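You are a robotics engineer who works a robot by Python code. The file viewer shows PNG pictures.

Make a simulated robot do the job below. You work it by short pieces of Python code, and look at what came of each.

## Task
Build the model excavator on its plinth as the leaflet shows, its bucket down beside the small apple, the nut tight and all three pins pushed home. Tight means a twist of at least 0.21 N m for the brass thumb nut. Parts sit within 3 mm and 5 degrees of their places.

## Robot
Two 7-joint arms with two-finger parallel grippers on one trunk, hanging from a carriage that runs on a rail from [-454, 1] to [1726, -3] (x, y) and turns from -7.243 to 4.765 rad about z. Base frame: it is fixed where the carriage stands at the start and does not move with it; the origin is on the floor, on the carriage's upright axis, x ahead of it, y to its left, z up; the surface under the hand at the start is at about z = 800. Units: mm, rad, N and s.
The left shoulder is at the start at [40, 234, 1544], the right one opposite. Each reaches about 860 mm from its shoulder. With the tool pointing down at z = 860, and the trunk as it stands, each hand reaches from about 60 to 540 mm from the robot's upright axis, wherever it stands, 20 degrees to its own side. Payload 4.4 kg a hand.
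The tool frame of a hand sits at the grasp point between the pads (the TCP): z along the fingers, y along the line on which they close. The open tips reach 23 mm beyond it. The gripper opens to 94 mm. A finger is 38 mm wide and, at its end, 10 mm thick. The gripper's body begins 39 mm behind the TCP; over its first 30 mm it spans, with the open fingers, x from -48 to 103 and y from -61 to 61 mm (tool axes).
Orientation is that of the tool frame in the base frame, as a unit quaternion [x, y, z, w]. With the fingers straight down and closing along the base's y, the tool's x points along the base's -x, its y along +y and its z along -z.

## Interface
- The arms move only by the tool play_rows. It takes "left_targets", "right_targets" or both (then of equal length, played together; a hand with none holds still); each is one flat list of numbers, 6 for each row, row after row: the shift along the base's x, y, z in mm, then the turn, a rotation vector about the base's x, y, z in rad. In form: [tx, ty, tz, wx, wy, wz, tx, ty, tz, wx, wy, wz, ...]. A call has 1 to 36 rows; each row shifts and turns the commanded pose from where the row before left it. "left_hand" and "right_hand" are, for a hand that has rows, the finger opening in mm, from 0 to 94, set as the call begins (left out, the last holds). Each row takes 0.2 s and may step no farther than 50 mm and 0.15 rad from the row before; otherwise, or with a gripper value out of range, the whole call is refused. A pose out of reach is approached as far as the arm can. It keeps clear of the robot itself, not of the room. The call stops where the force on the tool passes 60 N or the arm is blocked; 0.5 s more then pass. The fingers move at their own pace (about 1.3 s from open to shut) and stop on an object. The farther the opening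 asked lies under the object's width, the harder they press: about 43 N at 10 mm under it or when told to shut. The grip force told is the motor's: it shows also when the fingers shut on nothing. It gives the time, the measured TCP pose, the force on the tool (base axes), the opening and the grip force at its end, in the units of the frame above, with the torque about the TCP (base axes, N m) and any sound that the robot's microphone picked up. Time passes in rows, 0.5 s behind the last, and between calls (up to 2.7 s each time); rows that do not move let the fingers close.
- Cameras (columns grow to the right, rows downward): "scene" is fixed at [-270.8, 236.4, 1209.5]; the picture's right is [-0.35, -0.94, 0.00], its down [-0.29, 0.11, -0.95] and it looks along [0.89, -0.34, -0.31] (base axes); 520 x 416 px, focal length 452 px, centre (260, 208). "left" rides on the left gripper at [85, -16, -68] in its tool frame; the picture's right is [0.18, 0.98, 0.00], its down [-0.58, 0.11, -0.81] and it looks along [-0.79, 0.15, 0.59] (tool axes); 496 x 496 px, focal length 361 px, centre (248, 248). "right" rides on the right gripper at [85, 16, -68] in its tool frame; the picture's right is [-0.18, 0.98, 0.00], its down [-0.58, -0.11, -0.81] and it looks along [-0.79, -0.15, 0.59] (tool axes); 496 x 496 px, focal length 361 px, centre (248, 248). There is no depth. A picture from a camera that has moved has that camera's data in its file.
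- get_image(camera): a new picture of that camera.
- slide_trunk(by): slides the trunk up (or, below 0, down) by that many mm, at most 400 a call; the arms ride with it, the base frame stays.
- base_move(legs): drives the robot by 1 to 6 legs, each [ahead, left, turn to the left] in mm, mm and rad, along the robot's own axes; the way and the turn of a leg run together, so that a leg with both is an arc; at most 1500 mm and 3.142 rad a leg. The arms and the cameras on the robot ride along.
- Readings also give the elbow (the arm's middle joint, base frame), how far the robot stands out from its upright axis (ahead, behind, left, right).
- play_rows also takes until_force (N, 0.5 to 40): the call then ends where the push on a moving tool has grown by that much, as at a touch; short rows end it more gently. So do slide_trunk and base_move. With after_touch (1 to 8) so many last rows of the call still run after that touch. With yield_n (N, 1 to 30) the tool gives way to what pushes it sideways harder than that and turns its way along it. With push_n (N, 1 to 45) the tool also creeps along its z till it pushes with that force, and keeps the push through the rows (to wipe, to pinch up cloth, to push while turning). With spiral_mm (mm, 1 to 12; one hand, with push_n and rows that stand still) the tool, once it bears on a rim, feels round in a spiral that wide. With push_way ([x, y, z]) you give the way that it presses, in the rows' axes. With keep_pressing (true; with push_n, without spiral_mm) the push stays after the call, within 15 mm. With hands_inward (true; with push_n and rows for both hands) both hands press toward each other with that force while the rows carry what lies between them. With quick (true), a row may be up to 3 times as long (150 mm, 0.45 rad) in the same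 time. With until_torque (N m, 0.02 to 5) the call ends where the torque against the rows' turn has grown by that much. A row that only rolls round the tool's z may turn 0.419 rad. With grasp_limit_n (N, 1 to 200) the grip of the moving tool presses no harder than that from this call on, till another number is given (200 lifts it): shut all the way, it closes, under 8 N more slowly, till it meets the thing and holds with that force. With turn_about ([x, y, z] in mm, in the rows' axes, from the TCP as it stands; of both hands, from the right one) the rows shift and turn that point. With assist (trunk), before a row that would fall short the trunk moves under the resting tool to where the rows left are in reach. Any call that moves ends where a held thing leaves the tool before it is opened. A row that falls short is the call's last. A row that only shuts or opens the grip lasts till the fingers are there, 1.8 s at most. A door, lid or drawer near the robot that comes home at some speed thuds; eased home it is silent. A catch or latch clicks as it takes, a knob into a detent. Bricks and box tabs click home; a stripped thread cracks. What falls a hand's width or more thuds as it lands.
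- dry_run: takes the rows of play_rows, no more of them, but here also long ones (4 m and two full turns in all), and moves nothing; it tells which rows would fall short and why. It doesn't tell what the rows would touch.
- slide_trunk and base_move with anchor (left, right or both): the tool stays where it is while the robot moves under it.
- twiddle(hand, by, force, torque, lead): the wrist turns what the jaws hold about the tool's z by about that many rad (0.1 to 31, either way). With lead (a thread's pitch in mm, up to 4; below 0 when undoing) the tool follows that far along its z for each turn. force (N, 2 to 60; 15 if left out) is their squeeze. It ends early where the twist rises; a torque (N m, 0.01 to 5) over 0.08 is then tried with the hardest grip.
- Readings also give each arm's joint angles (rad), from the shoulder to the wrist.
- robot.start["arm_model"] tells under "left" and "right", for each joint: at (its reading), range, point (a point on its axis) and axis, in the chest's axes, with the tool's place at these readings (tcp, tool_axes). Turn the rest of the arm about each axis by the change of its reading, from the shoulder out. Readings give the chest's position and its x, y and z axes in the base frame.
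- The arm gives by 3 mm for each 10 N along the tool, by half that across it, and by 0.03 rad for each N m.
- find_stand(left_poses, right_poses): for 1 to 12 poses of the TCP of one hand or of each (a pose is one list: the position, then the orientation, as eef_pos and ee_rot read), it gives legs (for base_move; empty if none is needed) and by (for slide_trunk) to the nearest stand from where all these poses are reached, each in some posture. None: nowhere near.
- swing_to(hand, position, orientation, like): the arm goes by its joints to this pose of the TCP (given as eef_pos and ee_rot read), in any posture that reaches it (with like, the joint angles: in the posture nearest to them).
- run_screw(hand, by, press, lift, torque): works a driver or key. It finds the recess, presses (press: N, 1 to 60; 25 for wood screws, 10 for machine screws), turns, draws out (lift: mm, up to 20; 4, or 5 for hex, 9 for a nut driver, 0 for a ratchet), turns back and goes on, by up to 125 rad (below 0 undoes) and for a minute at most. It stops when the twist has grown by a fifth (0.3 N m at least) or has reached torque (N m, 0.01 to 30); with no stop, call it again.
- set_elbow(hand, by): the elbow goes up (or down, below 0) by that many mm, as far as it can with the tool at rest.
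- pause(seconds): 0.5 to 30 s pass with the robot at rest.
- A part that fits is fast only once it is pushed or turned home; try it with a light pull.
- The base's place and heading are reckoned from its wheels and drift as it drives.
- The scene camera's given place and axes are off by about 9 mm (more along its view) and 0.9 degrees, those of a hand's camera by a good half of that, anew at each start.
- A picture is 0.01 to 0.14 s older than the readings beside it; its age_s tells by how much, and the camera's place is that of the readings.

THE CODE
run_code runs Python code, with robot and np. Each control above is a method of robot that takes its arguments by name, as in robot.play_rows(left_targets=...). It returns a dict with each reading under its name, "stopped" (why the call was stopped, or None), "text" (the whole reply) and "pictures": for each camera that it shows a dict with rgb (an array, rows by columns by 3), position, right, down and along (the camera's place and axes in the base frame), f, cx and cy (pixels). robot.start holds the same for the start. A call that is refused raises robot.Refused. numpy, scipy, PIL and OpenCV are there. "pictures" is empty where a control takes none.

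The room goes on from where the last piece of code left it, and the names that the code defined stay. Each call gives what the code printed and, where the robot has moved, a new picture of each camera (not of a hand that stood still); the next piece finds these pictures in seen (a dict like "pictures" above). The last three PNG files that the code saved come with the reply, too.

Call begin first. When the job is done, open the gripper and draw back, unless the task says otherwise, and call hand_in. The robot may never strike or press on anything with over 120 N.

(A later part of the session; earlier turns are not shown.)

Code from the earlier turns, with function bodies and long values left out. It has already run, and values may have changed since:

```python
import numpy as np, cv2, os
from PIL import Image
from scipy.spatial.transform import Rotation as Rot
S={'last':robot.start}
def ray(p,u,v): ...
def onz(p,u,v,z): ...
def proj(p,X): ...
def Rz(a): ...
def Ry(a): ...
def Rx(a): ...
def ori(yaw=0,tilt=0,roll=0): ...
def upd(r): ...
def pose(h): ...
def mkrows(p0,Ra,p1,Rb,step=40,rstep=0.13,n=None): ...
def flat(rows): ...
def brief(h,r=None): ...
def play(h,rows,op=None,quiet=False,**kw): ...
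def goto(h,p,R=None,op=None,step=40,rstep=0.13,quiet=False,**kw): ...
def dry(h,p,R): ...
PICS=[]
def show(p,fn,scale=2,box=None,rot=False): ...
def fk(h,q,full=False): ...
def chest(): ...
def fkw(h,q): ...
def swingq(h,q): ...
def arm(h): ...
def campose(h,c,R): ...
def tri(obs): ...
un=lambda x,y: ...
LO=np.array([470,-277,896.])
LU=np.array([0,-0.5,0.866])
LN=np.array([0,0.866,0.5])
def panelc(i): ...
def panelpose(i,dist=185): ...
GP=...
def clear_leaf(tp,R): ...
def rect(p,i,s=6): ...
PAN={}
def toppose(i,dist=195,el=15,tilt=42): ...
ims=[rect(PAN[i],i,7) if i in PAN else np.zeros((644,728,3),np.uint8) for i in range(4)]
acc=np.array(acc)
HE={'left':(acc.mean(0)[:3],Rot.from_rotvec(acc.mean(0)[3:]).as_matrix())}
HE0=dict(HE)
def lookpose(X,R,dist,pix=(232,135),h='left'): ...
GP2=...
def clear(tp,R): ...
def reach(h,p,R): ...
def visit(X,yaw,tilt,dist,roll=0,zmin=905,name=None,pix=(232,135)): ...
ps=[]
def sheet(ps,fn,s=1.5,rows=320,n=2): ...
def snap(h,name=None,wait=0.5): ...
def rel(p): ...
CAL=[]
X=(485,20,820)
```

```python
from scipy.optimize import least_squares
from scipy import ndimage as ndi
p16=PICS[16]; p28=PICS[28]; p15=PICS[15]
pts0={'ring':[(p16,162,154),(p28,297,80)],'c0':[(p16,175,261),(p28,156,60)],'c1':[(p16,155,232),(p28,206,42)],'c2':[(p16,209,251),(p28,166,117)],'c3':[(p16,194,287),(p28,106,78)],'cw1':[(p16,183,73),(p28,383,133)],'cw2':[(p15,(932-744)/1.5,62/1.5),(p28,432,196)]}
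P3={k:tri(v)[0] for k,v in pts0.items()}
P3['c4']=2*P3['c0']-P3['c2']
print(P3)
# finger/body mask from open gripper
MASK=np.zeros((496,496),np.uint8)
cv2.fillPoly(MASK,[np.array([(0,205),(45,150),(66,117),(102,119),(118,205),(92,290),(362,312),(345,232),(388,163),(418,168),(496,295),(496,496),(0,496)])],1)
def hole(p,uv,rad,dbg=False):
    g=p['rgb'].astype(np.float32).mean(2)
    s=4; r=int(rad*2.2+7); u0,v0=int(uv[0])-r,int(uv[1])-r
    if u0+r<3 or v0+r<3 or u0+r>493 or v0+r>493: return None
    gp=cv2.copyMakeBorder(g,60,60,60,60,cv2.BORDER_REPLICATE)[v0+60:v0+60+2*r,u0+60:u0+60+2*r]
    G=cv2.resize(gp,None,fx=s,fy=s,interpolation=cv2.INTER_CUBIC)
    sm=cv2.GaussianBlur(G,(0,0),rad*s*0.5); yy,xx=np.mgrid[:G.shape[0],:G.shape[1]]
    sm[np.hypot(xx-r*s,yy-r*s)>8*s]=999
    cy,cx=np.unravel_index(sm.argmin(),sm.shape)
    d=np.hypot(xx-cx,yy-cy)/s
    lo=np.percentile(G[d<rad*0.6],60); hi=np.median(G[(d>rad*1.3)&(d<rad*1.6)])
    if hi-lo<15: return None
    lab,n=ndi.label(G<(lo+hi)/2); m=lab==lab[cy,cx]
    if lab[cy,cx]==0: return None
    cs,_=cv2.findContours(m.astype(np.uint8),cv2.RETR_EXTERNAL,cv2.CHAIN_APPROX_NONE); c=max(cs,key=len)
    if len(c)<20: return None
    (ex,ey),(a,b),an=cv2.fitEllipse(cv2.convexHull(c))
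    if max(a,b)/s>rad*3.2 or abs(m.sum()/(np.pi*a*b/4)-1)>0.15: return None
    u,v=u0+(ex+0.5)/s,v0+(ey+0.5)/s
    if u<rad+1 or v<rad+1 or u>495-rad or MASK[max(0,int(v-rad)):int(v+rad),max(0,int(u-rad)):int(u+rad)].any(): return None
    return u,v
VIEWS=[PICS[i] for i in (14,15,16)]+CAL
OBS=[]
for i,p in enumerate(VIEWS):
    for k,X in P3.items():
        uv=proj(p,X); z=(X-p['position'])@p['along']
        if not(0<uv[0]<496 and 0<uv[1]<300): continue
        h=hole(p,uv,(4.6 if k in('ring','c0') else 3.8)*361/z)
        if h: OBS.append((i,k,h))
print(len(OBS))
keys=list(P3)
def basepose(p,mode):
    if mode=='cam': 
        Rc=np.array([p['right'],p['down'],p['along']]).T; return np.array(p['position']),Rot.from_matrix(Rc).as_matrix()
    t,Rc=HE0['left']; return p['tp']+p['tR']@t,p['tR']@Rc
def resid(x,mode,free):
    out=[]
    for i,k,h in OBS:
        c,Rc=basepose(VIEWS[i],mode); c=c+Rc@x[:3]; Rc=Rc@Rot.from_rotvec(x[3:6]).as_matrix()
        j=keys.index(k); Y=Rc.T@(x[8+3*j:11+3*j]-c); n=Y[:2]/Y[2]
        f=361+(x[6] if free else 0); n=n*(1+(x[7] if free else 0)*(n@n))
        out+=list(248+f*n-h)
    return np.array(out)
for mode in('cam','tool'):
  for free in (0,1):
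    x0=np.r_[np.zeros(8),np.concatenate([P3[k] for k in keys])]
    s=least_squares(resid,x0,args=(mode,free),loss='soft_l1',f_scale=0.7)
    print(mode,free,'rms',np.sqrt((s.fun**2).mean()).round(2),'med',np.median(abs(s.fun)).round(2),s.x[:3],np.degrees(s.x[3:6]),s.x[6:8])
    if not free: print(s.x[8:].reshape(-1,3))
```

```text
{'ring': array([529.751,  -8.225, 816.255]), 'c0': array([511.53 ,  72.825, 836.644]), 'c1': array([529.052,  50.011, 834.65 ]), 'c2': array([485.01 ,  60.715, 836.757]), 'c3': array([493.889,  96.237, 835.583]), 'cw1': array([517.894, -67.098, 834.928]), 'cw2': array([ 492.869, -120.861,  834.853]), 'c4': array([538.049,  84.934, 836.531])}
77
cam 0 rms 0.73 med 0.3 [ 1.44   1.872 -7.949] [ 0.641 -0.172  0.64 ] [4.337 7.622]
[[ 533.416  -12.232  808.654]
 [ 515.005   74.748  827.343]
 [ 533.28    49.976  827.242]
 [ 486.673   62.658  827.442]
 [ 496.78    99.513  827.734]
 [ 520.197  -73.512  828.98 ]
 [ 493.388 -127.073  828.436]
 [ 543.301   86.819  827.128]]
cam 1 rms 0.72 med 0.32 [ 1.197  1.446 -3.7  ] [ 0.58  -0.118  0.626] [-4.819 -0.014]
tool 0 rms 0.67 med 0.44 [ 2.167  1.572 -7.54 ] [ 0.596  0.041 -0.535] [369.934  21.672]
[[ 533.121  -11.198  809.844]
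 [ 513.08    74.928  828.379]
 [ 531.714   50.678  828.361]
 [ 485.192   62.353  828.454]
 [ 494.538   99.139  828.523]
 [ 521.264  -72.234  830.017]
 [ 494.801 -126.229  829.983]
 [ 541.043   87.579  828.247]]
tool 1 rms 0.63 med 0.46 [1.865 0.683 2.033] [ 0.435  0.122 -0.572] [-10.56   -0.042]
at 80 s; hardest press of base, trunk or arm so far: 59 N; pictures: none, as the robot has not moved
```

```python
from scipy.sparse import lil_matrix
LV=[PICS[i] for i in range(2,14)]
# rectify each leaflet picture on the common plane, then match corners by correlation
sres=3.0
xs=np.arange(-215,215,1/sres); ys=np.arange(-110,205,1/sres)
XP=LO+xs[None,:,None]*np.array([-1,0,0])+ys[::-1][:,None,None]*LU
RI=[];RM=[]
for p in LV:
    uv=proj(p,XP).astype(np.float32); g=p['rgb'].astype(np.float32).mean(2)
    g=cv2.GaussianBlur(g,(0,0),0.7)
    I=cv2.remap(g,uv[...,0]-0.5,uv[...,1]-0.5,cv2.INTER_CUBIC)
    m=cv2.remap(cv2.erode(1-MASK,np.ones((7,7),np.uint8)),uv[...,0],uv[...,1],cv2.INTER_NEAREST)
    RI.append(I); RM.append(cv2.erode(m,np.ones((61,61),np.uint8),borderValue=0))
TR=[]; used=np.zeros(RI[0].shape,np.uint8)
def rect2px(p,x,y):
    X=LO+(xs[0]+x/sres)*np.array([-1,0,0])+(ys[-1]-y/sres)*LU
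    return proj(p,X)+0.0
for a in range(len(LV)):
    cs=cv2.goodFeaturesToTrack(RI[a],25,0.05,45,mask=RM[a]*(1-used),blockSize=15)
    if cs is None: continue
    for x,y in cs[:,0].astype(int):
        T=RI[a][y-16:y+17,x-16:x+17]; tr=[(a,rect2px(LV[a],x,y))]
        for b in range(len(LV)):
            if b==a or not RM[b][y,x]: continue
            W=RI[b][y-36:y+37,x-36:x+37]
            if W.shape!=(73,73): continue
            c=cv2.matchTemplate(W,T,cv2.TM_CCOEFF_NORMED); j,i=np.unravel_index(c.argmax(),c.shape)
            if c.max()<0.9 or not(0<i<40 and 0<j<40): continue
            dx=(c[j,i-1]-c[j,i+1])/(2*(c[j,i-1]-2*c[j,i]+c[j,i+1])); dy=(c[j-1,i]-c[j+1,i])/(2*(c[j-1,i]-2*c[j,i]+c[j+1,i]))
            tr.append((b,rect2px(LV[b],x+i-20+dx,y+j-20+dy)))
        if len(tr)>=3: TR.append(tr); cv2.circle(used,(int(x),int(y)),30,1,-1)
print(len(TR),sum(map(len,TR)))
def BA(views,tracks,mode,sp=0.6,sr=0.0015,spx=0.35,free=False,verbose=True):
    X0=np.array([tri([(views[i],*uv) for i,uv in t])[0] for t in tracks])
    vi=np.array([i for t in tracks for i,uv in t]); pi=np.array([j for j,t in enumerate(tracks) for _ in t]); UV=np.array([uv for t in tracks for i,uv in t])
    B=[basepose(p,mode) for p in views]; C=np.array([b[0] for b in B]); RC=np.array([b[1] for b in B]); TP=np.array([p['tp'] for p in views]); nv=len(views)
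    def cams(x):
        d=x[8:8+6*nv].reshape(nv,6); dR=Rot.from_rotvec(d[:,3:]).as_matrix()
        c=C+RC@x[:3]; c=TP+np.einsum('nij,nj->ni',dR,c-TP)+d[:,:3]
        return c,dR@RC@Rot.from_rotvec(x[3:6]).as_matrix(),d
    def f(x):
        c,Rc,d=cams(x); X=x[8+6*nv:].reshape(-1,3)
        Y=np.einsum('nji,nj->ni',Rc[vi],X[pi]-c[vi]); n=Y[:,:2]/Y[:,2:]
        n=n*(1+x[7]*(n**2).sum(1,keepdims=True))
        e=(248+(361+x[6])*n-UV)/spx
        e=e/np.sqrt(np.sqrt(1+(e/1.5)**2))
        return np.r_[e.ravel(),(d/np.array([sp]*3+[sr]*3)).ravel(),x[:3]/5,x[3:6]/0.01,x[6]/(10 if free else 1e-3),x[7]/(0.1 if free else 1e-5)]
    x0=np.r_[np.zeros(8+6*nv),X0.ravel()]
    s=least_squares(f,x0,method='lm',x_scale='jac',max_nfev=20000)
    c,Rc,d=cams(s.x); cov=np.linalg.inv(s.jac.T@s.jac); sd=np.sqrt(np.diag(cov))
    if verbose: print(mode,'cost %.0f'%s.cost,'px',(s.fun[:2*len(UV)].std()*spx).round(2),'t',s.x[:3],'+-',sd[:3],'r',np.degrees(s.x[3:6]),'+-',np.degrees(sd[3:6]),'f,k',s.x[6:8],'\n   pose dev',d.std(0)*[1,1,1,1e3,1e3,1e3])
    return s,c,Rc,d
ALLV=LV+VIEWS
TR2=TR[::2]+[[(i+len(LV),np.array(h)) for i,k,h in OBS if k==kk] for kk in keys]
import time; t0=time.time()
for mode in('cam','tool'):
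    s,c,Rc,d=BA(ALLV,TR2,mode); print(s.x[-24:].reshape(-1,3)); print(time.time()-t0)
s=BA(ALLV,TR2,'cam',free=True)
```

```text
8 24
cam cost 15 px 0.06 t [ 1.382 -0.196 -5.669] +- [0.606 0.766 1.31 ] r [0.315 0.001 0.011] +- [0.116 0.141 0.133] f,k [-0. -0.] 
   pose dev [0.385 0.276 0.265 0.316 0.308 0.202]
[[ 533.004  -11.279  809.631]
 [ 513.97    74.483  827.674]
 [ 532.267   50.19   827.671]
 [ 486.14    62.231  827.729]
 [ 495.686   98.742  827.805]
 [ 520.733  -72.075  829.572]
 [ 493.946 -125.345  829.54 ]
 [ 541.772   86.708  827.739]]
0.4969513416290283
tool cost 18 px 0.07 t [ 1.736  0.847 -6.589] +- [0.609 0.767 1.314] r [ 0.44  -0.076  0.229] +- [0.117 0.141 0.133] f,k [ 0. -0.] 
   pose dev [0.346 0.274 0.39  0.31  0.324 0.377]
[[ 532.538  -11.625  810.413]
 [ 513.727   74.268  828.718]
 [ 531.966   49.896  828.707]
 [ 485.823   62.103  828.751]
 [ 495.489   98.609  828.811]
 [ 520.077  -72.407  830.354]
 [ 493.12  -125.581  830.23 ]
 [ 541.665   86.42   828.721]]
0.9197232723236084
cam cost 14 px 0.06 t [ 1.381 -0.199 -4.716] +- [0.606 0.766 1.955] r [0.295 0.001 0.018] +- [0.121 0.141 0.134] f,k [-1.671 -0.005] 
   pose dev [0.382 0.271 0.266 0.314 0.301 0.211]
at 80 s; hardest press of base, trunk or arm so far: 59 N; pictures: none, as the robot has not moved
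```

```python
RM=[]
for p in LV:
    uv=proj(p,XP).astype(np.float32)
    m=cv2.remap(1-MASK,uv[...,0],uv[...,1],cv2.INTER_NEAREST)
    RM.append(cv2.erode(m,np.ones((41,41),np.uint8),borderValue=0))
TR=[]; used=np.zeros(RI[0].shape,np.uint8)
for a in range(len(LV)):
    cs=cv2.goodFeaturesToTrack(RI[a],60,0.02,25,mask=RM[a]*(1-used),blockSize=11)
    if cs is None: continue
    for x,y in cs[:,0].astype(int):
        T=RI[a][y-14:y+15,x-14:x+15]; tr=[(a,rect2px(LV[a],x,y))]
        for b in range(len(LV)):
            if b==a or not RM[b][y,x]: continue
            W=RI[b][y-44:y+45,x-44:x+45]
            if W.shape!=(89,89): continue
            c=cv2.matchTemplate(W,T,cv2.TM_CCOEFF_NORMED); j,i=np.unravel_index(c.argmax(),c.shape)
            if c.max()<0.88 or not(0<i<60 and 0<j<60): continue
            dx=(c[j,i-1]-c[j,i+1])/(2*(c[j,i-1]-2*c[j,i]+c[j,i+1])); dy=(c[j-1,i]-c[j+1,i])/(2*(c[j-1,i]-2*c[j,i]+c[j+1,i]))
            tr.append((b,rect2px(LV[b],x+i-30+dx,y+j-30+dy)))
        if len(tr)>=2 and max(tri([(LV[i],*uv) for i,uv in tr])[1])<3.5: TR.append(tr); cv2.circle(used,(int(x),int(y)),25,1,-1)
print(len(TR),sum(map(len,TR)))
_bp=basepose
def basepose(p,mode):
    if mode=='avg':
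        c1,R1=_bp(p,'cam'); c2,R2=_bp(p,'tool')
        return (c1+c2)/2,Rot.from_matrix(np.array([R1,R2])).mean().as_matrix()
    return _bp(p,mode)
TR2=TR[:150]+[[(i+len(LV),np.array(h)) for i,k,h in OBS if k==kk] for kk in keys]
for mode in('cam','tool','avg'):
    s,c,Rc,d=BA(ALLV,TR2,mode,spx=0.2,sp=0.5,sr=0.001); print(s.x[-24:].reshape(-1,3)[:2]); print(np.c_[d[:,:3],d[:,3:]*1e3].round(1)[12:].T)
```

```text
340 829
cam cost 70 px 0.05 t [ 1.793  0.139 -5.504] +- [0.342 0.662 1.522] r [ 0.379 -0.173  0.325] +- [0.074 0.072 0.075] f,k [ 0. -0.] 
   pose dev [0.357 0.538 0.511 0.291 0.441 0.359]
[[532.888 -11.57  809.65 ]
 [514.367  74.239 827.771]]
[[ 0.1 -0.2  0.3  0.1  0.  -0.5  0.8  0.1 -0.6 -0.7  0.1  0.5]
 [ 0.8  0.3 -0.5 -0.   0.2 -0.4 -0.6  0.3  0.1  0.2  0.2 -0.6]
 [ 0.3 -0.3  0.2 -0.4  0.4 -0.   0.9 -0.1  0.2 -0.  -0.3 -0.9]
 [ 0.8  0.1 -0.3 -0.   0.4 -0.5 -0.4  0.1 -0.3  0.3  0.2 -0.2]
 [-0.1  0.2 -0.2 -0.  -0.1  0.1 -0.6 -0.   0.4  0.4 -0.  -0. ]
 [ 0.  -0.3 -0.3  0.3  0.1 -0.   0.1 -0.2 -0.6 -0.2  0.4  0.4]]
tool cost 63 px 0.05 t [ 1.897  0.473 -5.66 ] +- [0.343 0.661 1.522] r [ 0.434 -0.128  0.257] +- [0.074 0.072 0.075] f,k [ 0. -0.] 
   pose dev [0.496 0.363 0.447 0.227 0.259 0.414]
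[[532.397 -11.631 810.213]
 [513.712  74.027 828.46 ]]
[[-0.4 -0.8  0.1 -0.3  0.5 -0.1  0.5  0.3 -0.   0.6 -0.6  0.2]
 [-0.2  0.4  0.2 -0.1  0.3 -0.4 -1.1  0.1  0.1  0.3  0.2  0.1]
 [-0.6 -0.1 -0.  -0.   0.3 -0.6 -0.4 -0.3  0.2 -0.2  1.   0.6]
 [ 0.   0.4  0.1 -0.   0.4 -0.4 -0.3 -0.  -0.3  0.4 -0.1 -0. ]
 [ 0.6  0.6 -0.1 -0.1 -0.3  0.2 -0.2 -0.   0.1 -0.3  0.2 -0.2]
 [-0.4 -0.2  0.4  1.1 -0.2  0.2 -0.  -0.2  1.  -0.9 -0.1 -0.5]]
avg cost 49 px 0.05 t [ 1.862  0.307 -5.597] +- [0.341 0.66  1.52 ] r [ 0.406 -0.154  0.29 ] +- [0.074 0.072 0.075] f,k [ 0. -0.] 
   pose dev [0.311 0.381 0.347 0.225 0.248 0.292]
[[532.643 -11.602 809.933]
 [514.044  74.136 828.116]]
[[-0.2 -0.5  0.2 -0.1  0.3 -0.3  0.7  0.2 -0.3 -0.  -0.2  0.4]
 [ 0.3  0.3 -0.2 -0.   0.3 -0.4 -0.8  0.2  0.1  0.3  0.2 -0.3]
 [-0.1 -0.2  0.1 -0.2  0.3 -0.3  0.2 -0.2  0.2 -0.1  0.4 -0.2]
 [ 0.4  0.2 -0.1 -0.   0.4 -0.5 -0.3  0.1 -0.3  0.3  0.  -0.1]
 [ 0.2  0.4 -0.1 -0.1 -0.2  0.1 -0.4 -0.   0.3  0.   0.1 -0.1]
 [-0.2 -0.3  0.   0.8 -0.1  0.1  0.  -0.2  0.2 -0.5  0.1 -0. ]]
at 80 s; hardest press of base, trunk or arm so far: 59 N; pictures: none, as the robot has not moved
```

```python
HX=s.x[:6].copy(); print(HX)
def fixpic(p):
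    if 'raw' not in p: p['raw']={k:np.array(p[k]) for k in('position','right','down','along')}
    q=dict(p['raw']); q['tp']=p['tp']; q['tR']=p['tR']
    c,Rc=basepose(q,'avg'); t0,Rc0=HE0['left']
    p['TR']=Rc@Rc0.T; p['TP']=c-p['TR']@t0
    c=c+Rc@HX[:3]; Rc=Rc@Rot.from_rotvec(HX[3:6]).as_matrix()
    p['position']=c; p['right'],p['down'],p['along']=Rc.T
    return p
def sethe():
    t0,Rc0=HE0['left']; HE['left']=(t0+Rc0@HX[:3],Rc0@Rot.from_rotvec(HX[3:6]).as_matrix())
sethe(); print(HE['left'][0])
for p in PICS: fixpic(p)
CMD={}; LOG=[]
def resync(h='left',p=None):
    CMD[h]=(p['TP'].copy(),p['TR'].copy()) if p else pose(h)
_snap=snap
def snap(h='left',name=None,wait=0.5):
    p=_snap(h,name,wait)
    if h=='left':
        fixpic(p)
        if h in CMD: p['cmd']=CMD[h]; p['err']=np.r_[p['TP']-CMD[h][0],1e3*Rot.from_matrix(p['TR']@CMD[h][1].T).as_rotvec()]
    return p
def play(h,rows,op=None,quiet=False,**kw):
    a={h+'_targets':flat(rows)}
    if op is not None: a[h+'_hand']=float(op)
    r=robot.play_rows(**a,**kw); upd(r)
    p,R=CMD[h]
    for w in rows: p=p+np.array(w[:3]); R=Rot.from_rotvec(w[3:]).as_matrix()@R
    CMD[h]=(p,R)
    odd=[l for l in r['text'].split('\n') if not any(l.startswith(k) for k in('time','left_','right_','trunk travel','robot x','stands out','chest ','hardest press','stops so far','left joints allow'))]
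    if r['stopped'] or any(k in kw for k in('push_n','yield_n')) or 'out of reach' in r['text']: CMD[h]=pose(h)
    if not quiet or r['stopped']: brief(h,r)
    if odd: print('   !!',odd)
    return r
def goto(h,p,R=None,op=None,step=40,rstep=0.13,quiet=False,**kw):
    p0,Ra=CMD[h]
    if R is None: R=Ra
    rows=mkrows(p0,Ra,p,R,step,rstep)
    while rows:
        r=play(h,rows[:36],op,quiet,**kw); rows=rows[36:]
        if r['stopped']: break
    return r
p=snap(); resync('left',p)
goto('left',[480,20,1010],ori(-90,-10),quiet=True)
goto('left',[480,20,1010],ori(0,0),quiet=True)
SV=[]
for X,yaw,tilt,dist in [((330,70,815),90,-25,260),((300,-70,810),90,-25,260),((280,-190,810),90,-30,270),((450,-130,810),90,-30,260),((620,-160,810),90,-30,270),((640,50,815),90,-25,290)]:
    p=visit(X,yaw,tilt,dist)
    if p: SV.append(p); print(p['err'])
sheet(SV,'a.png',s=1.5,n=2)
```

```text
[ 1.862  0.307 -5.597  0.007 -0.003  0.005]
[ 89.83  -15.096 -72.921]
pic 30 (330, 70, 815) 90 -25 {'leaf': 307, 'wall': 453, 'z': 937} q [-0.347, 0.555, -0.855, 2.334, 0.318, -1.33, 2.534]
[ 0.173  0.133  2.305 -0.166  2.465 -6.031]
pic 31 (300, -70, 810) 90 -25 {'leaf': 183, 'wall': 313, 'z': 932} q [-0.333, 0.194, -1.07, 2.128, 0.024, -1.421, 2.595]
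[-3.132 -0.445  1.492  0.325  2.944 -5.642]
pic 32 (280, -190, 810) 90 -30 {'leaf': 95, 'wall': 214, 'z': 941} q [-0.335, -0.033, -1.164, 1.918, -0.073, -1.339, 2.627]
[-1.068  0.15   2.08  -2.049 -0.933 -6.579]
pic 33 (450, -130, 810) 90 -30 {'leaf': 143, 'wall': 275, 'z': 931} q [-0.044, 0.01, -0.89, 1.862, 0.304, -1.415, 2.463]
[-1.204 -2.039 -0.112 -1.62  -1.399 -5.034]
pic 34 (620, -160, 810) 90 -30 {'leaf': 121, 'wall': 244, 'z': 941} q [0.323, -0.159, -0.728, 1.405, 0.485, -1.386, 2.316]
[-1.28  -0.58  -0.614 -2.912 -0.799 -5.676]
pic 35 (640, 50, 815) 90 -25 {'leaf': 300, 'wall': 428, 'z': 966} q [0.288, 0.183, -0.555, 1.724, 0.674, -1.609, 2.225]
[ 0.033 -0.271  0.008  2.609 -0.021 -2.577]
at 99 s; hardest press of base, trunk or arm so far: 59 N; pictures: scene, left, a.png
```

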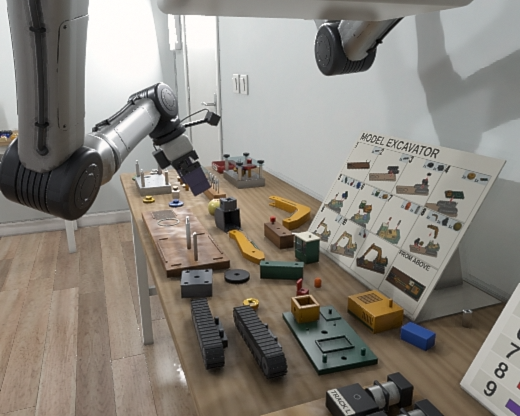

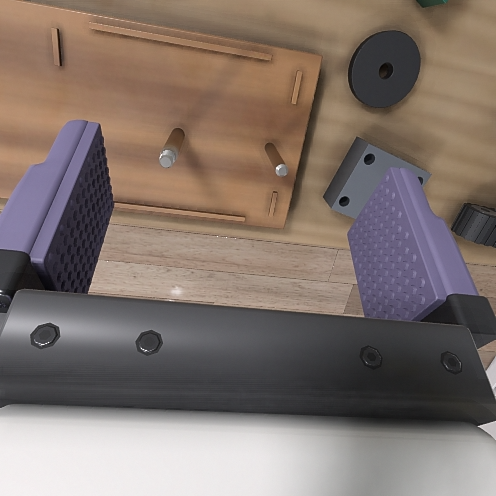

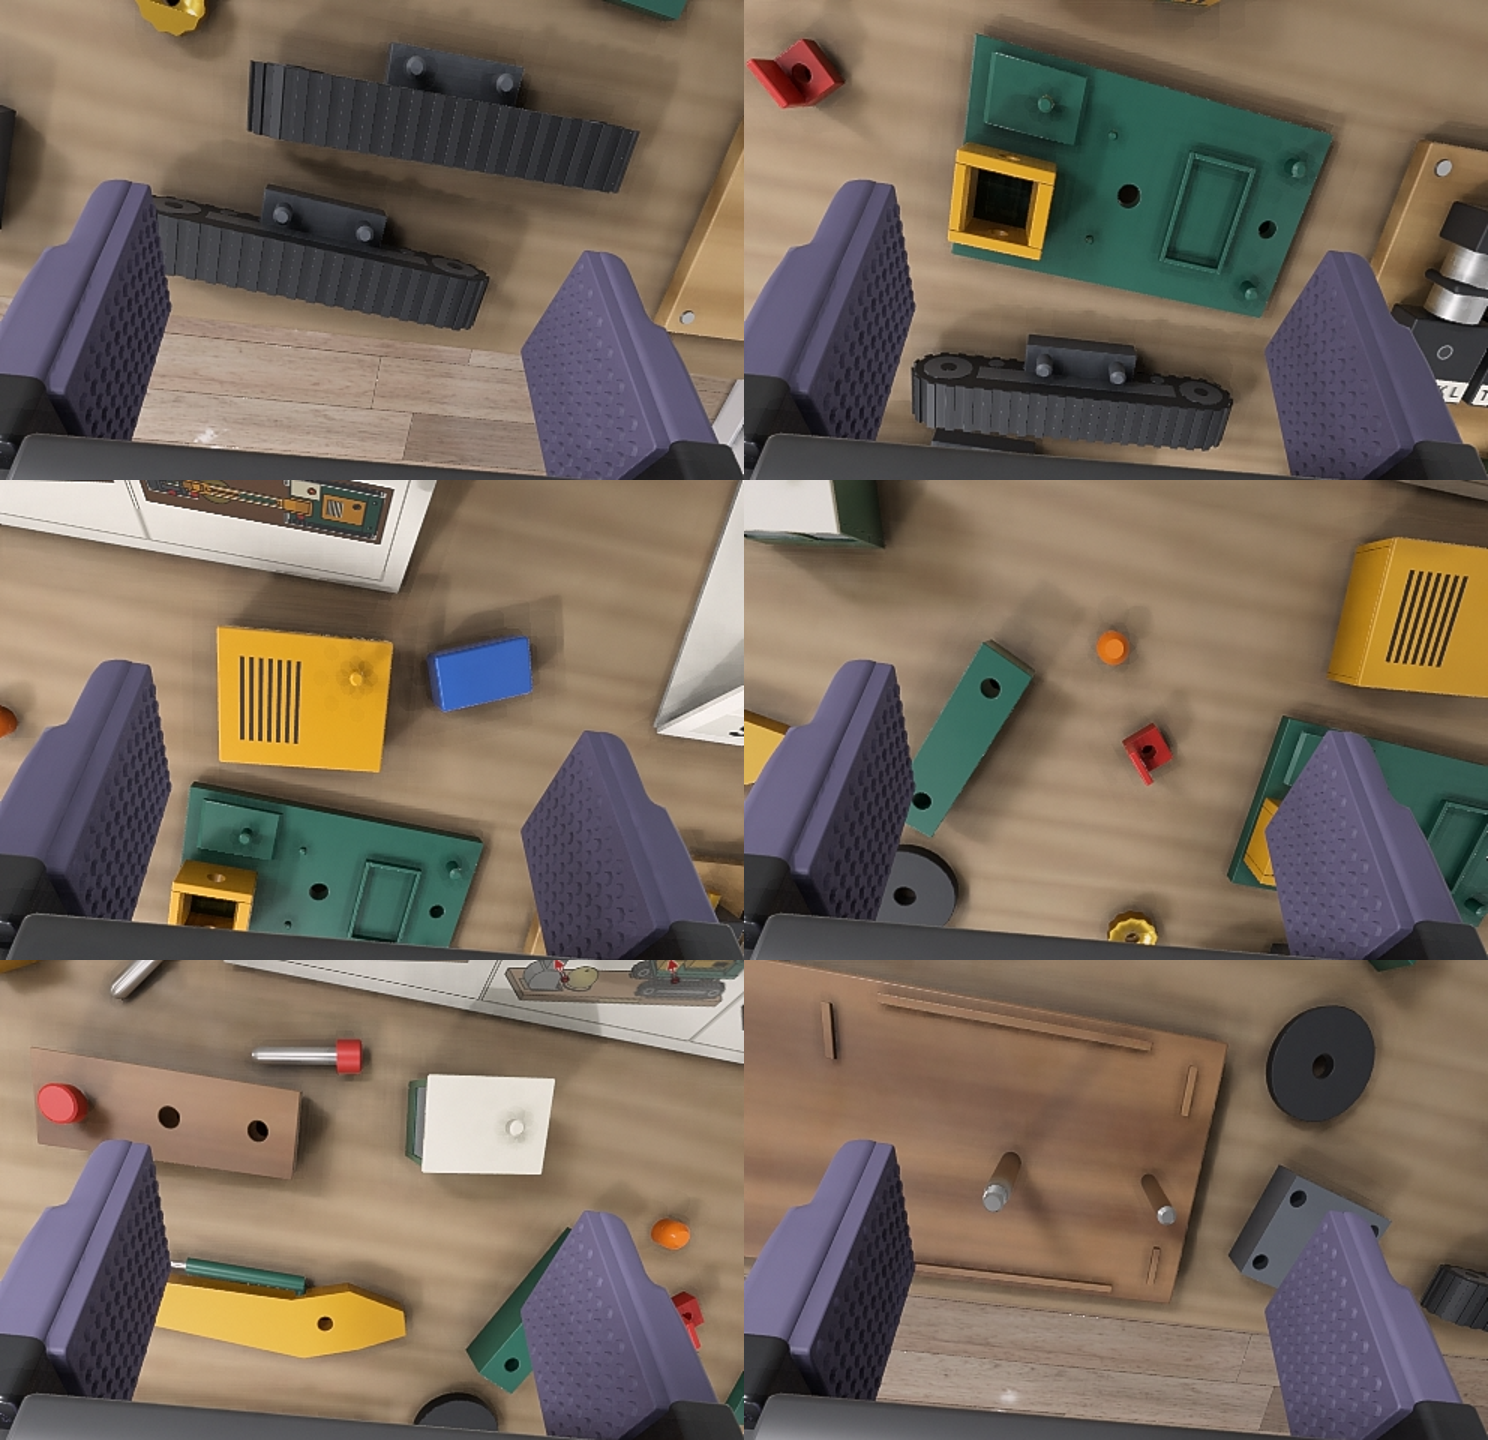

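```python
from PIL import ImageDraw
def ortho(p,c,z,w=100,h=100,s=7,grid=10,gain=1.0,gamma=1.0,marks=None,yaw=0):
    # picture: x to the right, y up
    xs=(np.arange(int(w*s))+0.5)/s-w/2; ys=h/2-(np.arange(int(h*s))+0.5)/s
    A=Rz(yaw); X=np.array([c[0],c[1],z])+xs[None,:,None]*A[:,0]+ys[:,None,None]*A[:,1]
    uv=proj(p,X).astype(np.float32)
    I=cv2.remap(p['rgb'],uv[...,0]-0.5,uv[...,1]-0.5,cv2.INTER_CUBIC)
    I=(np.clip((I/255.)**gamma*gain,0,1)*255).astype(np.uint8)
    im=Image.fromarray(I); d=ImageDraw.Draw(im)
    ox,oy=(c[0],c[1]) if yaw==0 else (0,0)
    gx=np.arange(np.ceil((ox-w/2)/grid)*grid,ox+w/2,grid); gy=np.arange(np.ceil((oy-h/2)/grid)*grid,oy+h/2,grid)
    for x in gx:
        d.text(((x-ox+w/2)*s+2,1),'%d'%x,fill=(0,255,255))
        for y in gy:
            u,v=(x-ox+w/2)*s,(oy+h/2-y)*s; d.line([(u-2,v),(u+2,v)],fill=(0,255,255)); d.line([(u,v-2),(u,v+2)],fill=(0,255,255))
    for y in gy: d.text((1,(oy+h/2-y)*s+1),'%d'%y,fill=(0,255,255))
    return np.array(im)
def crop(p,c,r=50,s=7,gain=1.0,gamma=1.0,lines=None,tick=10,ry=None):
    ry=ry or r
    if len(c)==3: c=proj(p,c)
    u0,v0=int(round(c[0]-r)),int(round(c[1]-ry))
    im=Image.fromarray(p['rgb']).crop((u0,v0,u0+2*r,v0+2*ry)).resize((int(2*r*s),int(2*ry*s)),Image.BICUBIC)
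    im=Image.fromarray((np.clip((np.array(im)/255.)**gamma*gain,0,1)*255).astype(np.uint8)); d=ImageDraw.Draw(im)
    if tick:
      for u in range(-(-u0//tick)*tick,u0+2*r,tick):
        d.line([((u-u0)*s,0),((u-u0)*s,6)],fill=(0,255,255)); d.text(((u-u0)*s+2,6),str(u),fill=(0,255,255))
      for v in range(-(-v0//tick)*tick,v0+2*ry,tick):
        d.line([(0,(v-v0)*s),(6,(v-v0)*s)],fill=(0,255,255)); d.text((7,(v-v0)*s-4),str(v),fill=(0,255,255))
    d.text((im.width-110,im.height-12),'pic %d u0=%d v0=%d'%(p['id'],u0,v0),fill=(255,255,0))
    for L in (lines or []):
        uv=(proj(p,np.array(L,float))-[u0,v0])*s-0.5
        d.line([tuple(x) for x in uv],fill=(255,0,255),width=1)
    return np.array(im)
def tile(ims,fn,n=2):
    ims=list(ims); H=max(i.shape[0] for i in ims); W=max(i.shape[1] for i in ims)
    ims=[np.pad(i,((0,H-i.shape[0]),(0,W-i.shape[1]),(0,0))) for i in ims]
    while len(ims)%n: ims.append(ims[0]*0)
    Image.fromarray(np.vstack([np.hstack(ims[i:i+n]) for i in range(0,len(ims),n)])).save(fn)
PL=[SV[-1]]
for X,yaw,tilt,dist in [((680,55,830),90,0,260),((670,55,830),0,0,260),((680,55,830),-90,-25,260),((680,55,840),-90,15,260)]:
    p=visit(X,yaw,tilt,dist,zmin=915)
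    if p: PL.append(p); print(p['err'])
sheet(PL[1:],'a.png',s=1.5,n=2)
tile([ortho(PL[i],(680,55),815,230,150,6) for i in (0,3)],'b.png',1)
```

```text
pic 36 (680, 55, 830) 90 0 {'leaf': 199, 'wall': 343, 'z': 944} q [0.501, 0.002, -0.784, 1.377, 0.354, -1.738, 2.346]
[ 0.705  1.181  1.339  1.938  1.981 -1.913]
pic 37 (670, 55, 830) 0 0 {'leaf': 261, 'wall': 448, 'z': 944} q [0.579, 0.358, -1.161, 1.733, 0.67, -1.649, 1.133]
[-0.537 -0.378  0.738  1.987  0.892 -2.118]
pic 38 (680, 55, 830) -90 -25 {'leaf': 278, 'wall': 368, 'z': 952} q [0.981, 0.183, -1.581, 1.367, 0.88, -1.766, -0.323]
[ 0.584 -1.999 -0.201  2.001  1.34  -1.655]
pic 39 (680, 55, 840) -90 15 {'leaf': 371, 'wall': 574, 'z': 930} q [0.803, 0.632, -1.349, 1.588, 1.114, -1.131, -0.668]
[ 0.028 -1.883  0.442  4.871 -0.63  -2.242]
at 109 s; hardest press of base, trunk or arm so far: 59 N; pictures: scene, left, a.png, b.png
```

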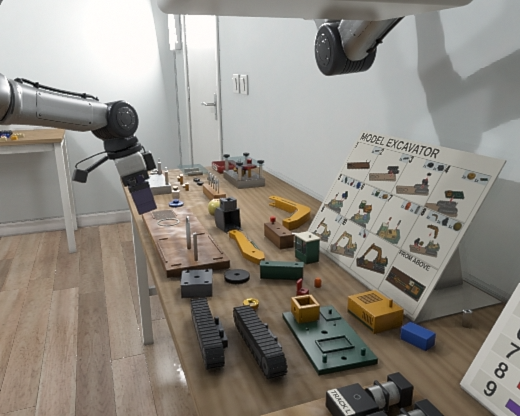

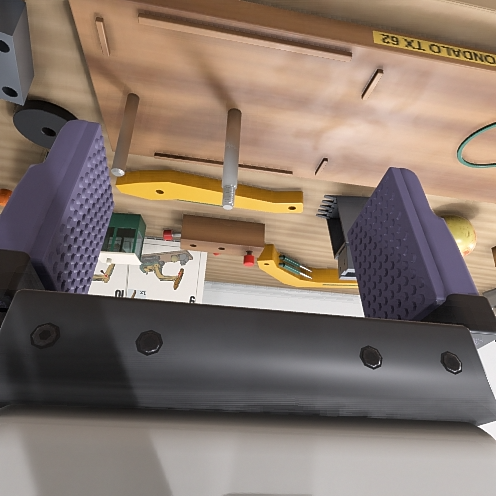

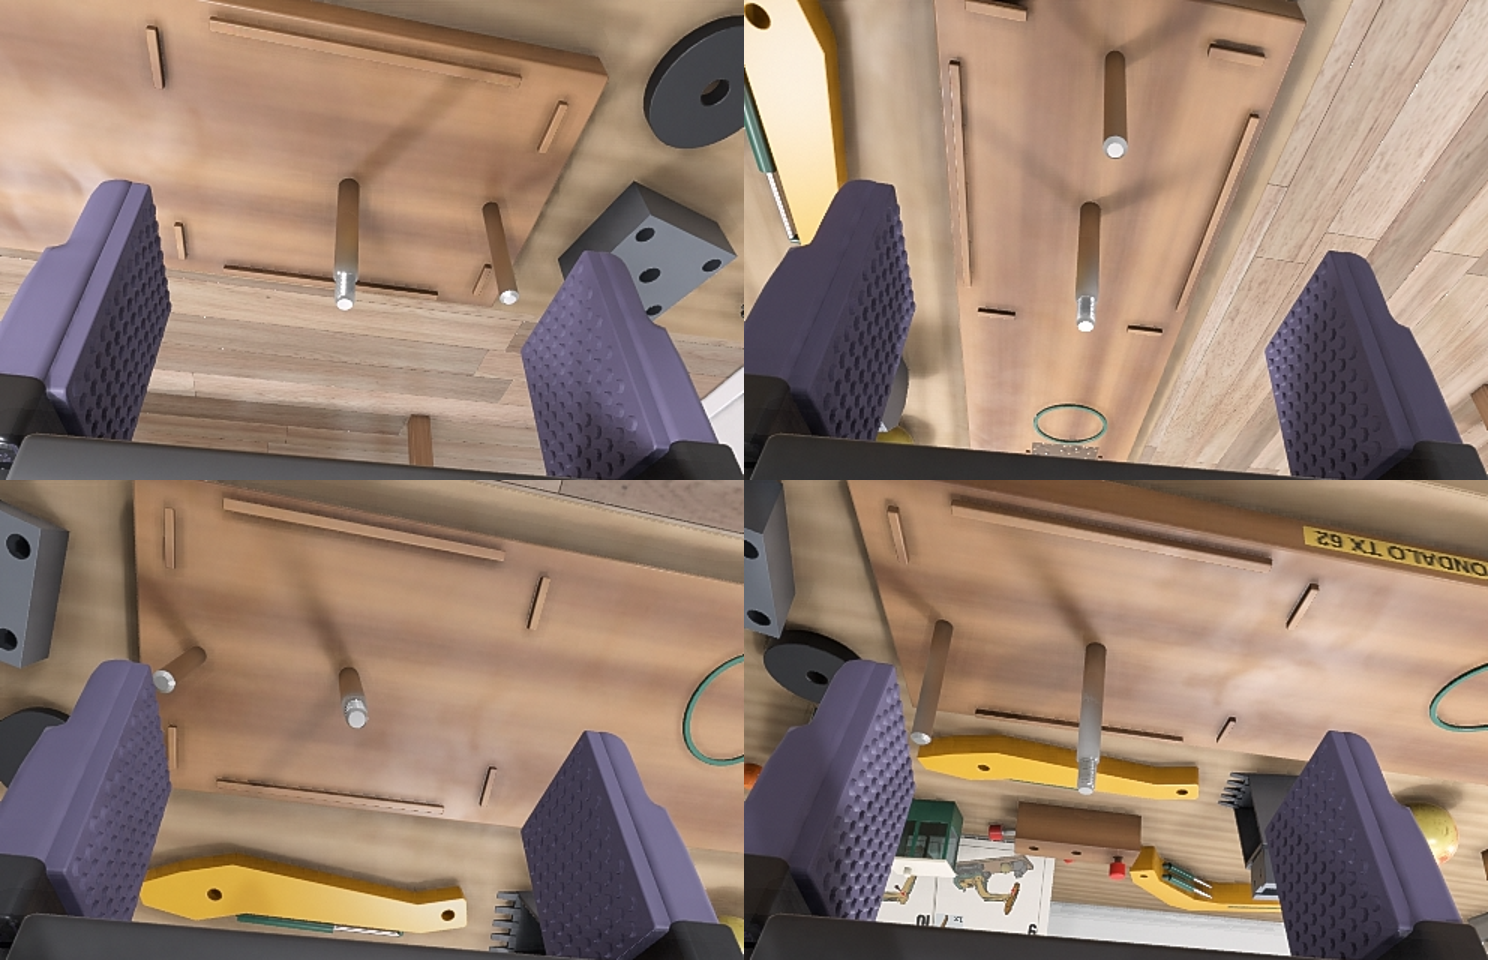

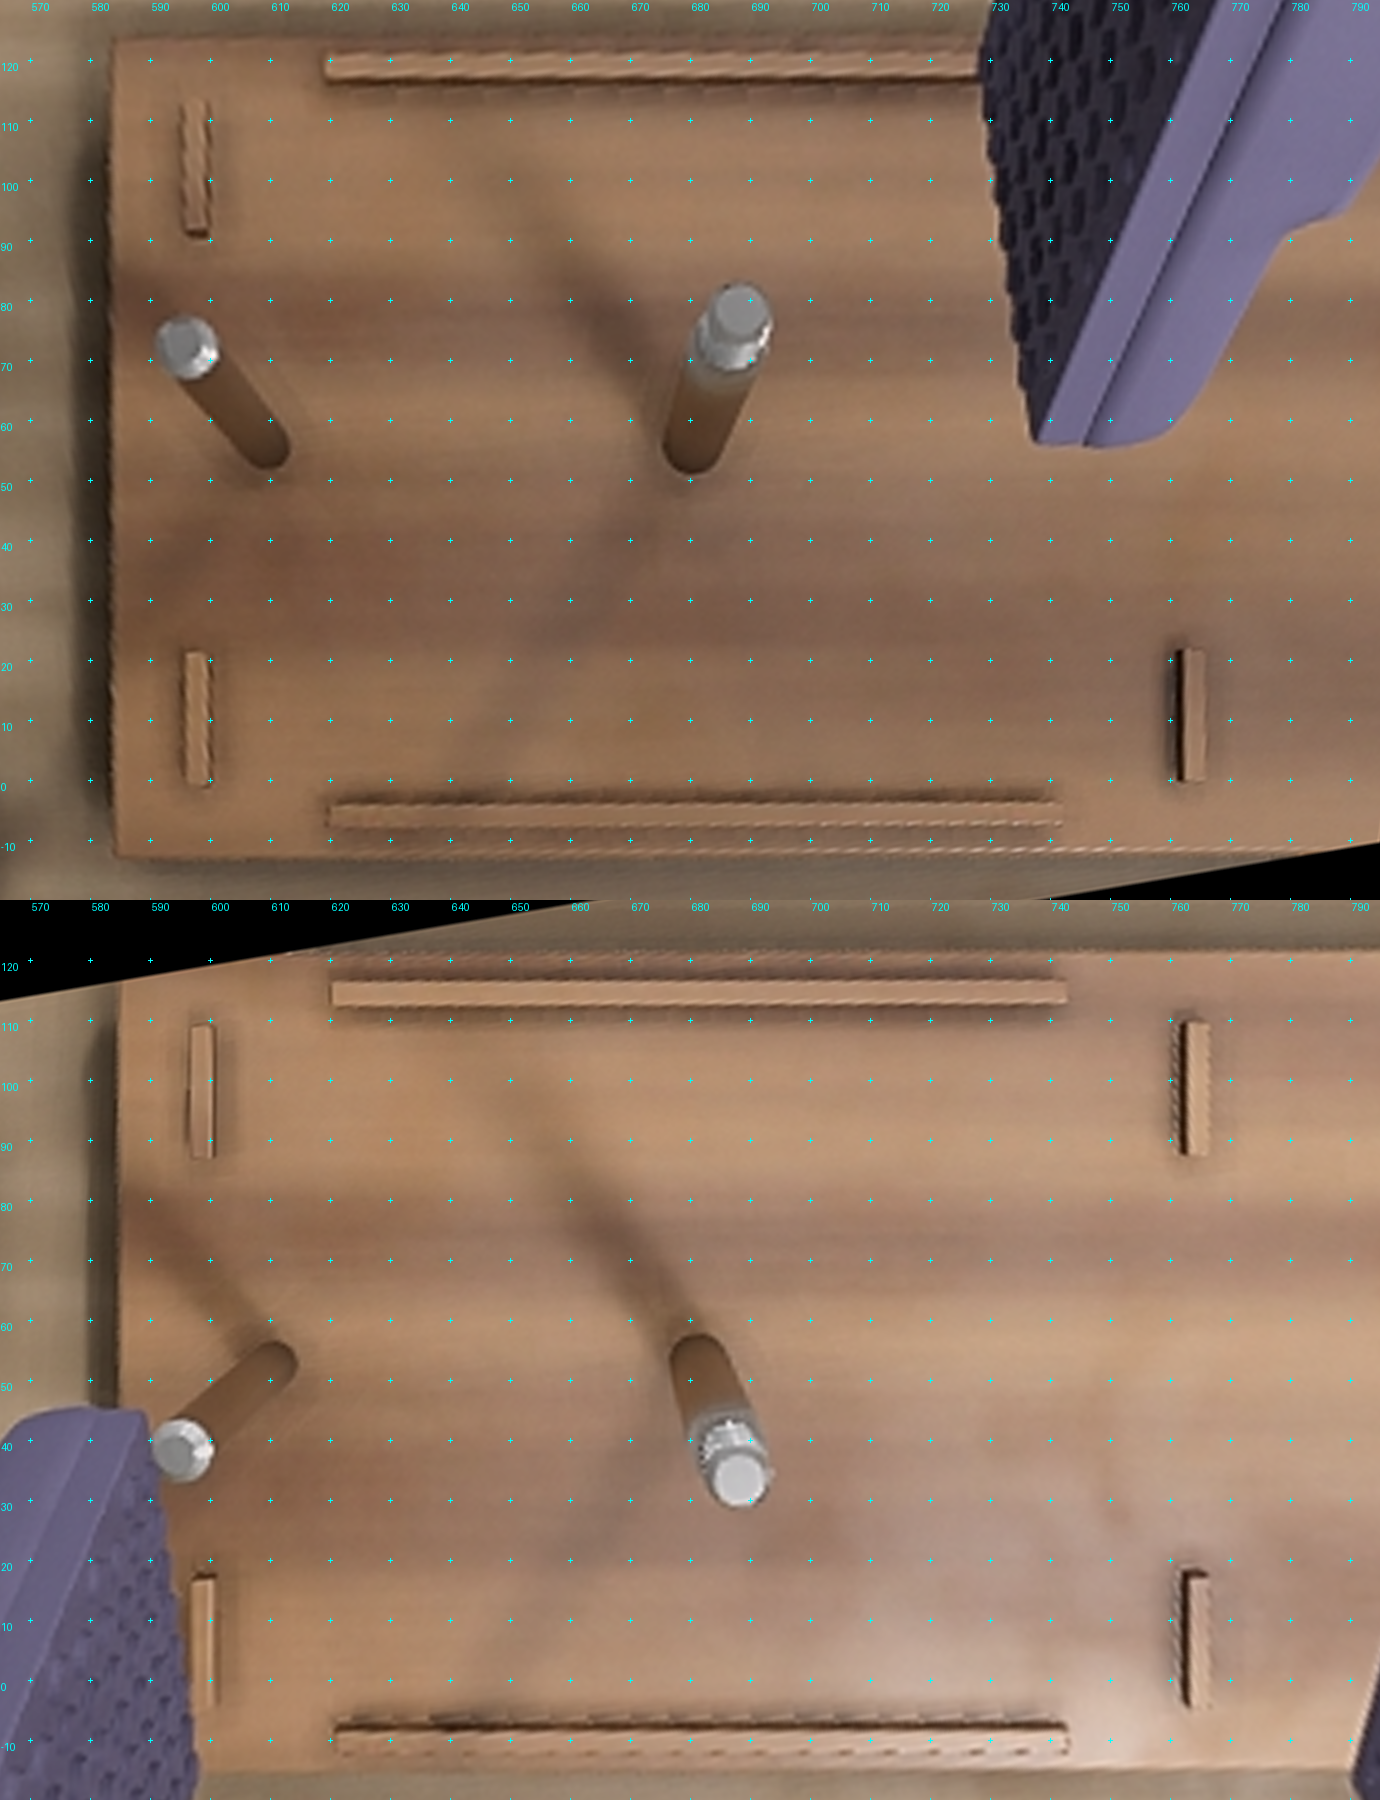

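```python
def trio(lst,z):
    return tri([(p,*proj(p,[x,y,z])) for p,x,y in lst])
print(trio([(PL[0],688.3,78.3),(PL[3],688.3,33.7)],815), trio([(PL[0],595.8,72.5),(PL[3],595,38.3)],815))
print('rib corner',trio([(PL[0],619.3,121),(PL[3],620.3,116.5)],815),trio([(PL[0],765.8,21.8),(PL[3],766.3,17.6)],815),'plinth corner',trio([(PL[0],584.2,-12.8),(PL[3],585.3,-15.2)],815))
def rectl(cx,cy,lx,ly,z): 
    c=[(cx-lx/2,cy-ly/2,z),(cx+lx/2,cy-ly/2,z),(cx+lx/2,cy+ly/2,z),(cx-lx/2,cy+ly/2,z)]
    return [np.array([c[i],c[(i+1)%4]],float) for i in range(4)]
def circ(cx,cy,r,z,n=16):
    a=np.arange(n+1)*2*np.pi/n; r=r/np.cos(np.pi/n)**0.67; P=np.c_[cx+r*np.cos(a),cy+r*np.sin(a),np.full(n+1,z)]
    return [P[i:i+2] for i in range(n)]
def place(segs,x,y,yaw,z=0):
    return np.array(segs)@Rz(yaw).T+[x,y,z]
def efit(fn,P0,free,pics,rs=(4,3,2,1.5),step=2.0,spose=0.35,mask=None,verbose=True,ming=3,prior=None):
    P=dict(P0); free=free.split() if isinstance(free,str) else free
    segs=np.array(fn(P)); L=np.linalg.norm(segs[:,1]-segs[:,0],axis=1)
    si=[];ti=[]
    for i,l in enumerate(L):
        n=max(1,int(l/step)); 
        for k in range(n):
            t=(k+0.5)/n
            if l>6 and min(t,1-t)*l<0.9: continue
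            si.append(i); ti.append(t)
    si=np.array(si); ti=np.array(ti)[:,None]
    def pts(x):
        Q=dict(P); Q.update(zip(free,x[:len(free)])); s=np.array(fn(Q)); return s[si,0]*(1-ti)+s[si,1]*ti,(s[si,1]-s[si,0])/L[si,None]
    x=np.r_[[P[k] for k in free],np.zeros(3*len(pics))].astype(float); nf=len(free)
    IM=[cv2.GaussianBlur(np.sqrt(p['rgb'].astype(np.float32)/255)*255,(0,0),0.5) for p in pics]
    for r in rs:
        X,D=pts(x); data=[]
        for j,p in enumerate(pics):
            o=x[nf+3*j:nf+3*j+3]; uv=proj(p,X+o); d=proj(p,X+o+D*0.5)-uv; d/=np.linalg.norm(d,axis=1,keepdims=True); n=np.c_[-d[:,1],d[:,0]]
            ss=np.arange(-r-0.5,r+0.51,0.25); prof=0
            for tt in(-0.8,0,0.8):
                q=(uv[:,None]+ss[None,:,None]*n[:,None]+tt*d[:,None]-0.5).astype(np.float32)
                prof=prof+cv2.remap(IM[j],q[...,0],q[...,1],cv2.INTER_CUBIC)/3
            g=np.linalg.norm(prof[:,4:]-prof[:,:-4],axis=2); s2=ss[2:-2]
            k=(g*np.exp(-0.5*(s2/(r*1.0))**2)).argmax(1); ar=np.arange(len(k))
            for _ in range(3):
                k=np.clip(k,1,len(s2)-2); k=k+np.argmax(np.c_[g[ar,k-1],g[ar,k],g[ar,k+1]],1)-1
            ok=(k>0)&(k<len(s2)-1); k=np.clip(k,1,len(s2)-2)
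            a,b,c=g[ar,k-1],g[ar,k],g[ar,k+1]; off=s2[k]+0.25*np.clip((a-c)/(2*(a-2*b+c)-1e-9),-1,1)
            M=p.get('mask',MASK) if mask is None else mask
            ui=np.clip(uv.astype(int),0,495); ok&=(b>ming)&(uv.min(1)>3)&(uv.max(1)<493)&(M[ui[:,1],ui[:,0]]==0)
            data.append((ok,uv+off[:,None]*n,n,np.sqrt(np.minimum(b,25)/25)))
        def f(x):
            X,_=pts(x); out=[]
            for j,p in enumerate(pics):
                ok,t,n,w=data[j]; e=((proj(p,X[ok]+x[nf+3*j:nf+3*j+3])-t[ok])*n[ok]).sum(1)/0.4
                out.append(w[ok]*e/np.sqrt(np.sqrt(1+e**2*(0.3 if r>2 else 1))))
            pr=[(x[free.index(k)]-v[0])/v[1] for k,v in (prior or {}).items()]
            return np.r_[np.concatenate(out),x[nf:]/max(spose,1e-4),pr]
        s=least_squares(f,x,method='lm'); x=s.x
    P.update(zip(free,x[:nf])); sd=np.sqrt(np.diag(np.linalg.pinv(s.jac.T@s.jac)))
    P['_off']=x[nf:].reshape(-1,3)
    if verbose: print(' '.join('%s=%.2f(%.2f)'%(k,x[i],sd[i]) for i,k in enumerate(free)),'| n',[int(d[0].sum()) for d in data],'of',len(si),'rms %.2f'%(0.4*np.sqrt((s.fun**2).mean())),'off',P['_off'].round(1).tolist())
    return P
def overlay(fn,P,pics,name,r=90,s=4,n=2,ry=None,**kw):
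    segs=np.array(fn(P)); c=segs.reshape(-1,3).mean(0)
    offs=P.get('_off',np.zeros((len(pics),3)))
    if len(offs)!=len(pics): offs=np.zeros((len(pics),3))
    tile([crop(p,c,r,s,lines=segs+o,ry=ry,tick=20,**kw) for p,o in zip(pics,offs)],name,n)
def m_plinth(P):
    s=[]
    for sy in(-1,1):
        s+=rectl(0,sy*P['ry'],P['rl'],P['rw'],P['zr'])
        for sx in(-1,1): s+=rectl(sx*P['ex'],sy*P['ey'],P['rw'],P['el'],P['zr'])
    s+=[np.array([(-P['pb'],-P['pw'],P['zt']),(-P['pb'],P['pw'],P['zt'])])]+[np.array([(-P['pb'],sy*P['pw'],P['zt']),(120,sy*P['pw'],P['zt'])]) for sy in(-1,1)]
    s+=circ(0,0,P['r1'],P['z1'],12)+circ(-P['d2'],0,P['r2'],P['z2'],12)
    return place(s,P['x'],P['y'],P['yaw'])
PP=dict(x=680.8,y=54.8,yaw=0.3,ry=61,rl=120,rw=4,zr=820,ex=81.5,ey=44,el=22,pb=96,pw=68,zt=817,r1=2.8,z1=888,d2=70,r2=2.5,z2=876)
PP=efit(m_plinth,PP,'x y yaw ry rl rw zr ex ey el pb pw zt',PL)
overlay(m_plinth,PP,PL,'a.png',r=170,ry=110,s=2.5)
```

```text
(array([680.348,  54.318, 896.806]), [1.0, 1.0]) (array([611.429,  54.078, 882.209]), [1.1, 1.4])
rib corner (array([621.494, 115.917, 826.282]), [0.7, 1.1]) (array([762.147,  20.836, 825.319]), [0.4, 0.3]) plinth corner (array([586.379, -12.675, 820.889]), [0.9, 0.9])
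x=680.59(0.16) y=54.62(0.16) yaw=0.21(0.01) ry=61.24(0.05) rl=119.37(0.23) rw=3.57(0.02) zr=820.99(0.14) ex=81.43(0.07) ey=45.16(0.07) el=21.29(0.12) pb=96.28(0.08) pw=67.77(0.06) zt=816.65(0.15) | n [547, 527, 542, 566, 447] of 652 rms 0.26 off [[-0.3, 0.8, -0.3], [-0.3, -0.4, 0.3], [-0.6, 1.1, 0.1], [0.8, -1.5, -0.8], [0.3, -0.0, 0.9]]
Traceback (most recent call last):
  File "code25", line 73, in <module>
    overlay(m_plinth,PP,PL,'a.png',r=170,ry=110,s=2.5)
    ~~~~~~~^^^^^^^^^^^^^^^^^^^^^^^^^^^^^^^^^^^^^^^^^^^
  File "code25", line 62, in overlay
    tile([crop(p,c,r,s,lines=segs+o,ry=ry,tick=20,**kw) for p,o in zip(pics,offs)],name,n)
          ~~~~^^^^^^^^^^^^^^^^^^^^^^^^^^^^^^^^^^^^^^^^^
  File "code24", line 31, in crop
    for L in (lines or []):
              ^^^^^^^^^^^
ValueError: The truth value of an array with more than one element is ambiguous. Use a.any() or a.all()
at 109 s; hardest press of base, trunk or arm so far: 59 N; pictures: none, as the robot has not moved
```

```python
_crop=crop
def crop(p,c,r=50,s=7,lines=None,**kw): return _crop(p,c,r,s,lines=None if lines is None else list(lines),**kw)
PP.update(z1=892,z2=879)
PP=efit(m_plinth,PP,'x y yaw ry rl rw zr ex ey el pb pw zt z1 z2 d2 r1 r2',PL,spose=0.7)
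overlay(m_plinth,PP,PL,'a.png',r=170,ry=110,s=2.5)
```

```text
x=680.54(0.33) y=54.62(0.31) yaw=0.21(0.01) ry=61.19(0.14) rl=119.23(0.34) rw=3.58(0.02) zr=821.25(0.62) ex=81.35(0.19) ey=45.17(0.13) el=21.32(0.17) pb=96.34(0.22) pw=67.81(0.16) zt=816.52(0.63) z1=892.60(0.50) z2=880.82(0.52) d2=68.86(0.18) r1=3.18(0.06) r2=3.38(0.07) | n [541, 525, 535, 555, 412] of 635 rms 0.25 off [[-0.2, 0.8, -0.4], [-0.2, -0.6, 0.3], [-0.8, 1.1, 0.1], [0.8, -1.5, -0.8], [0.4, 0.2, 0.8]]
at 109 s; hardest press of base, trunk or arm so far: 59 N; pictures: a.png
```

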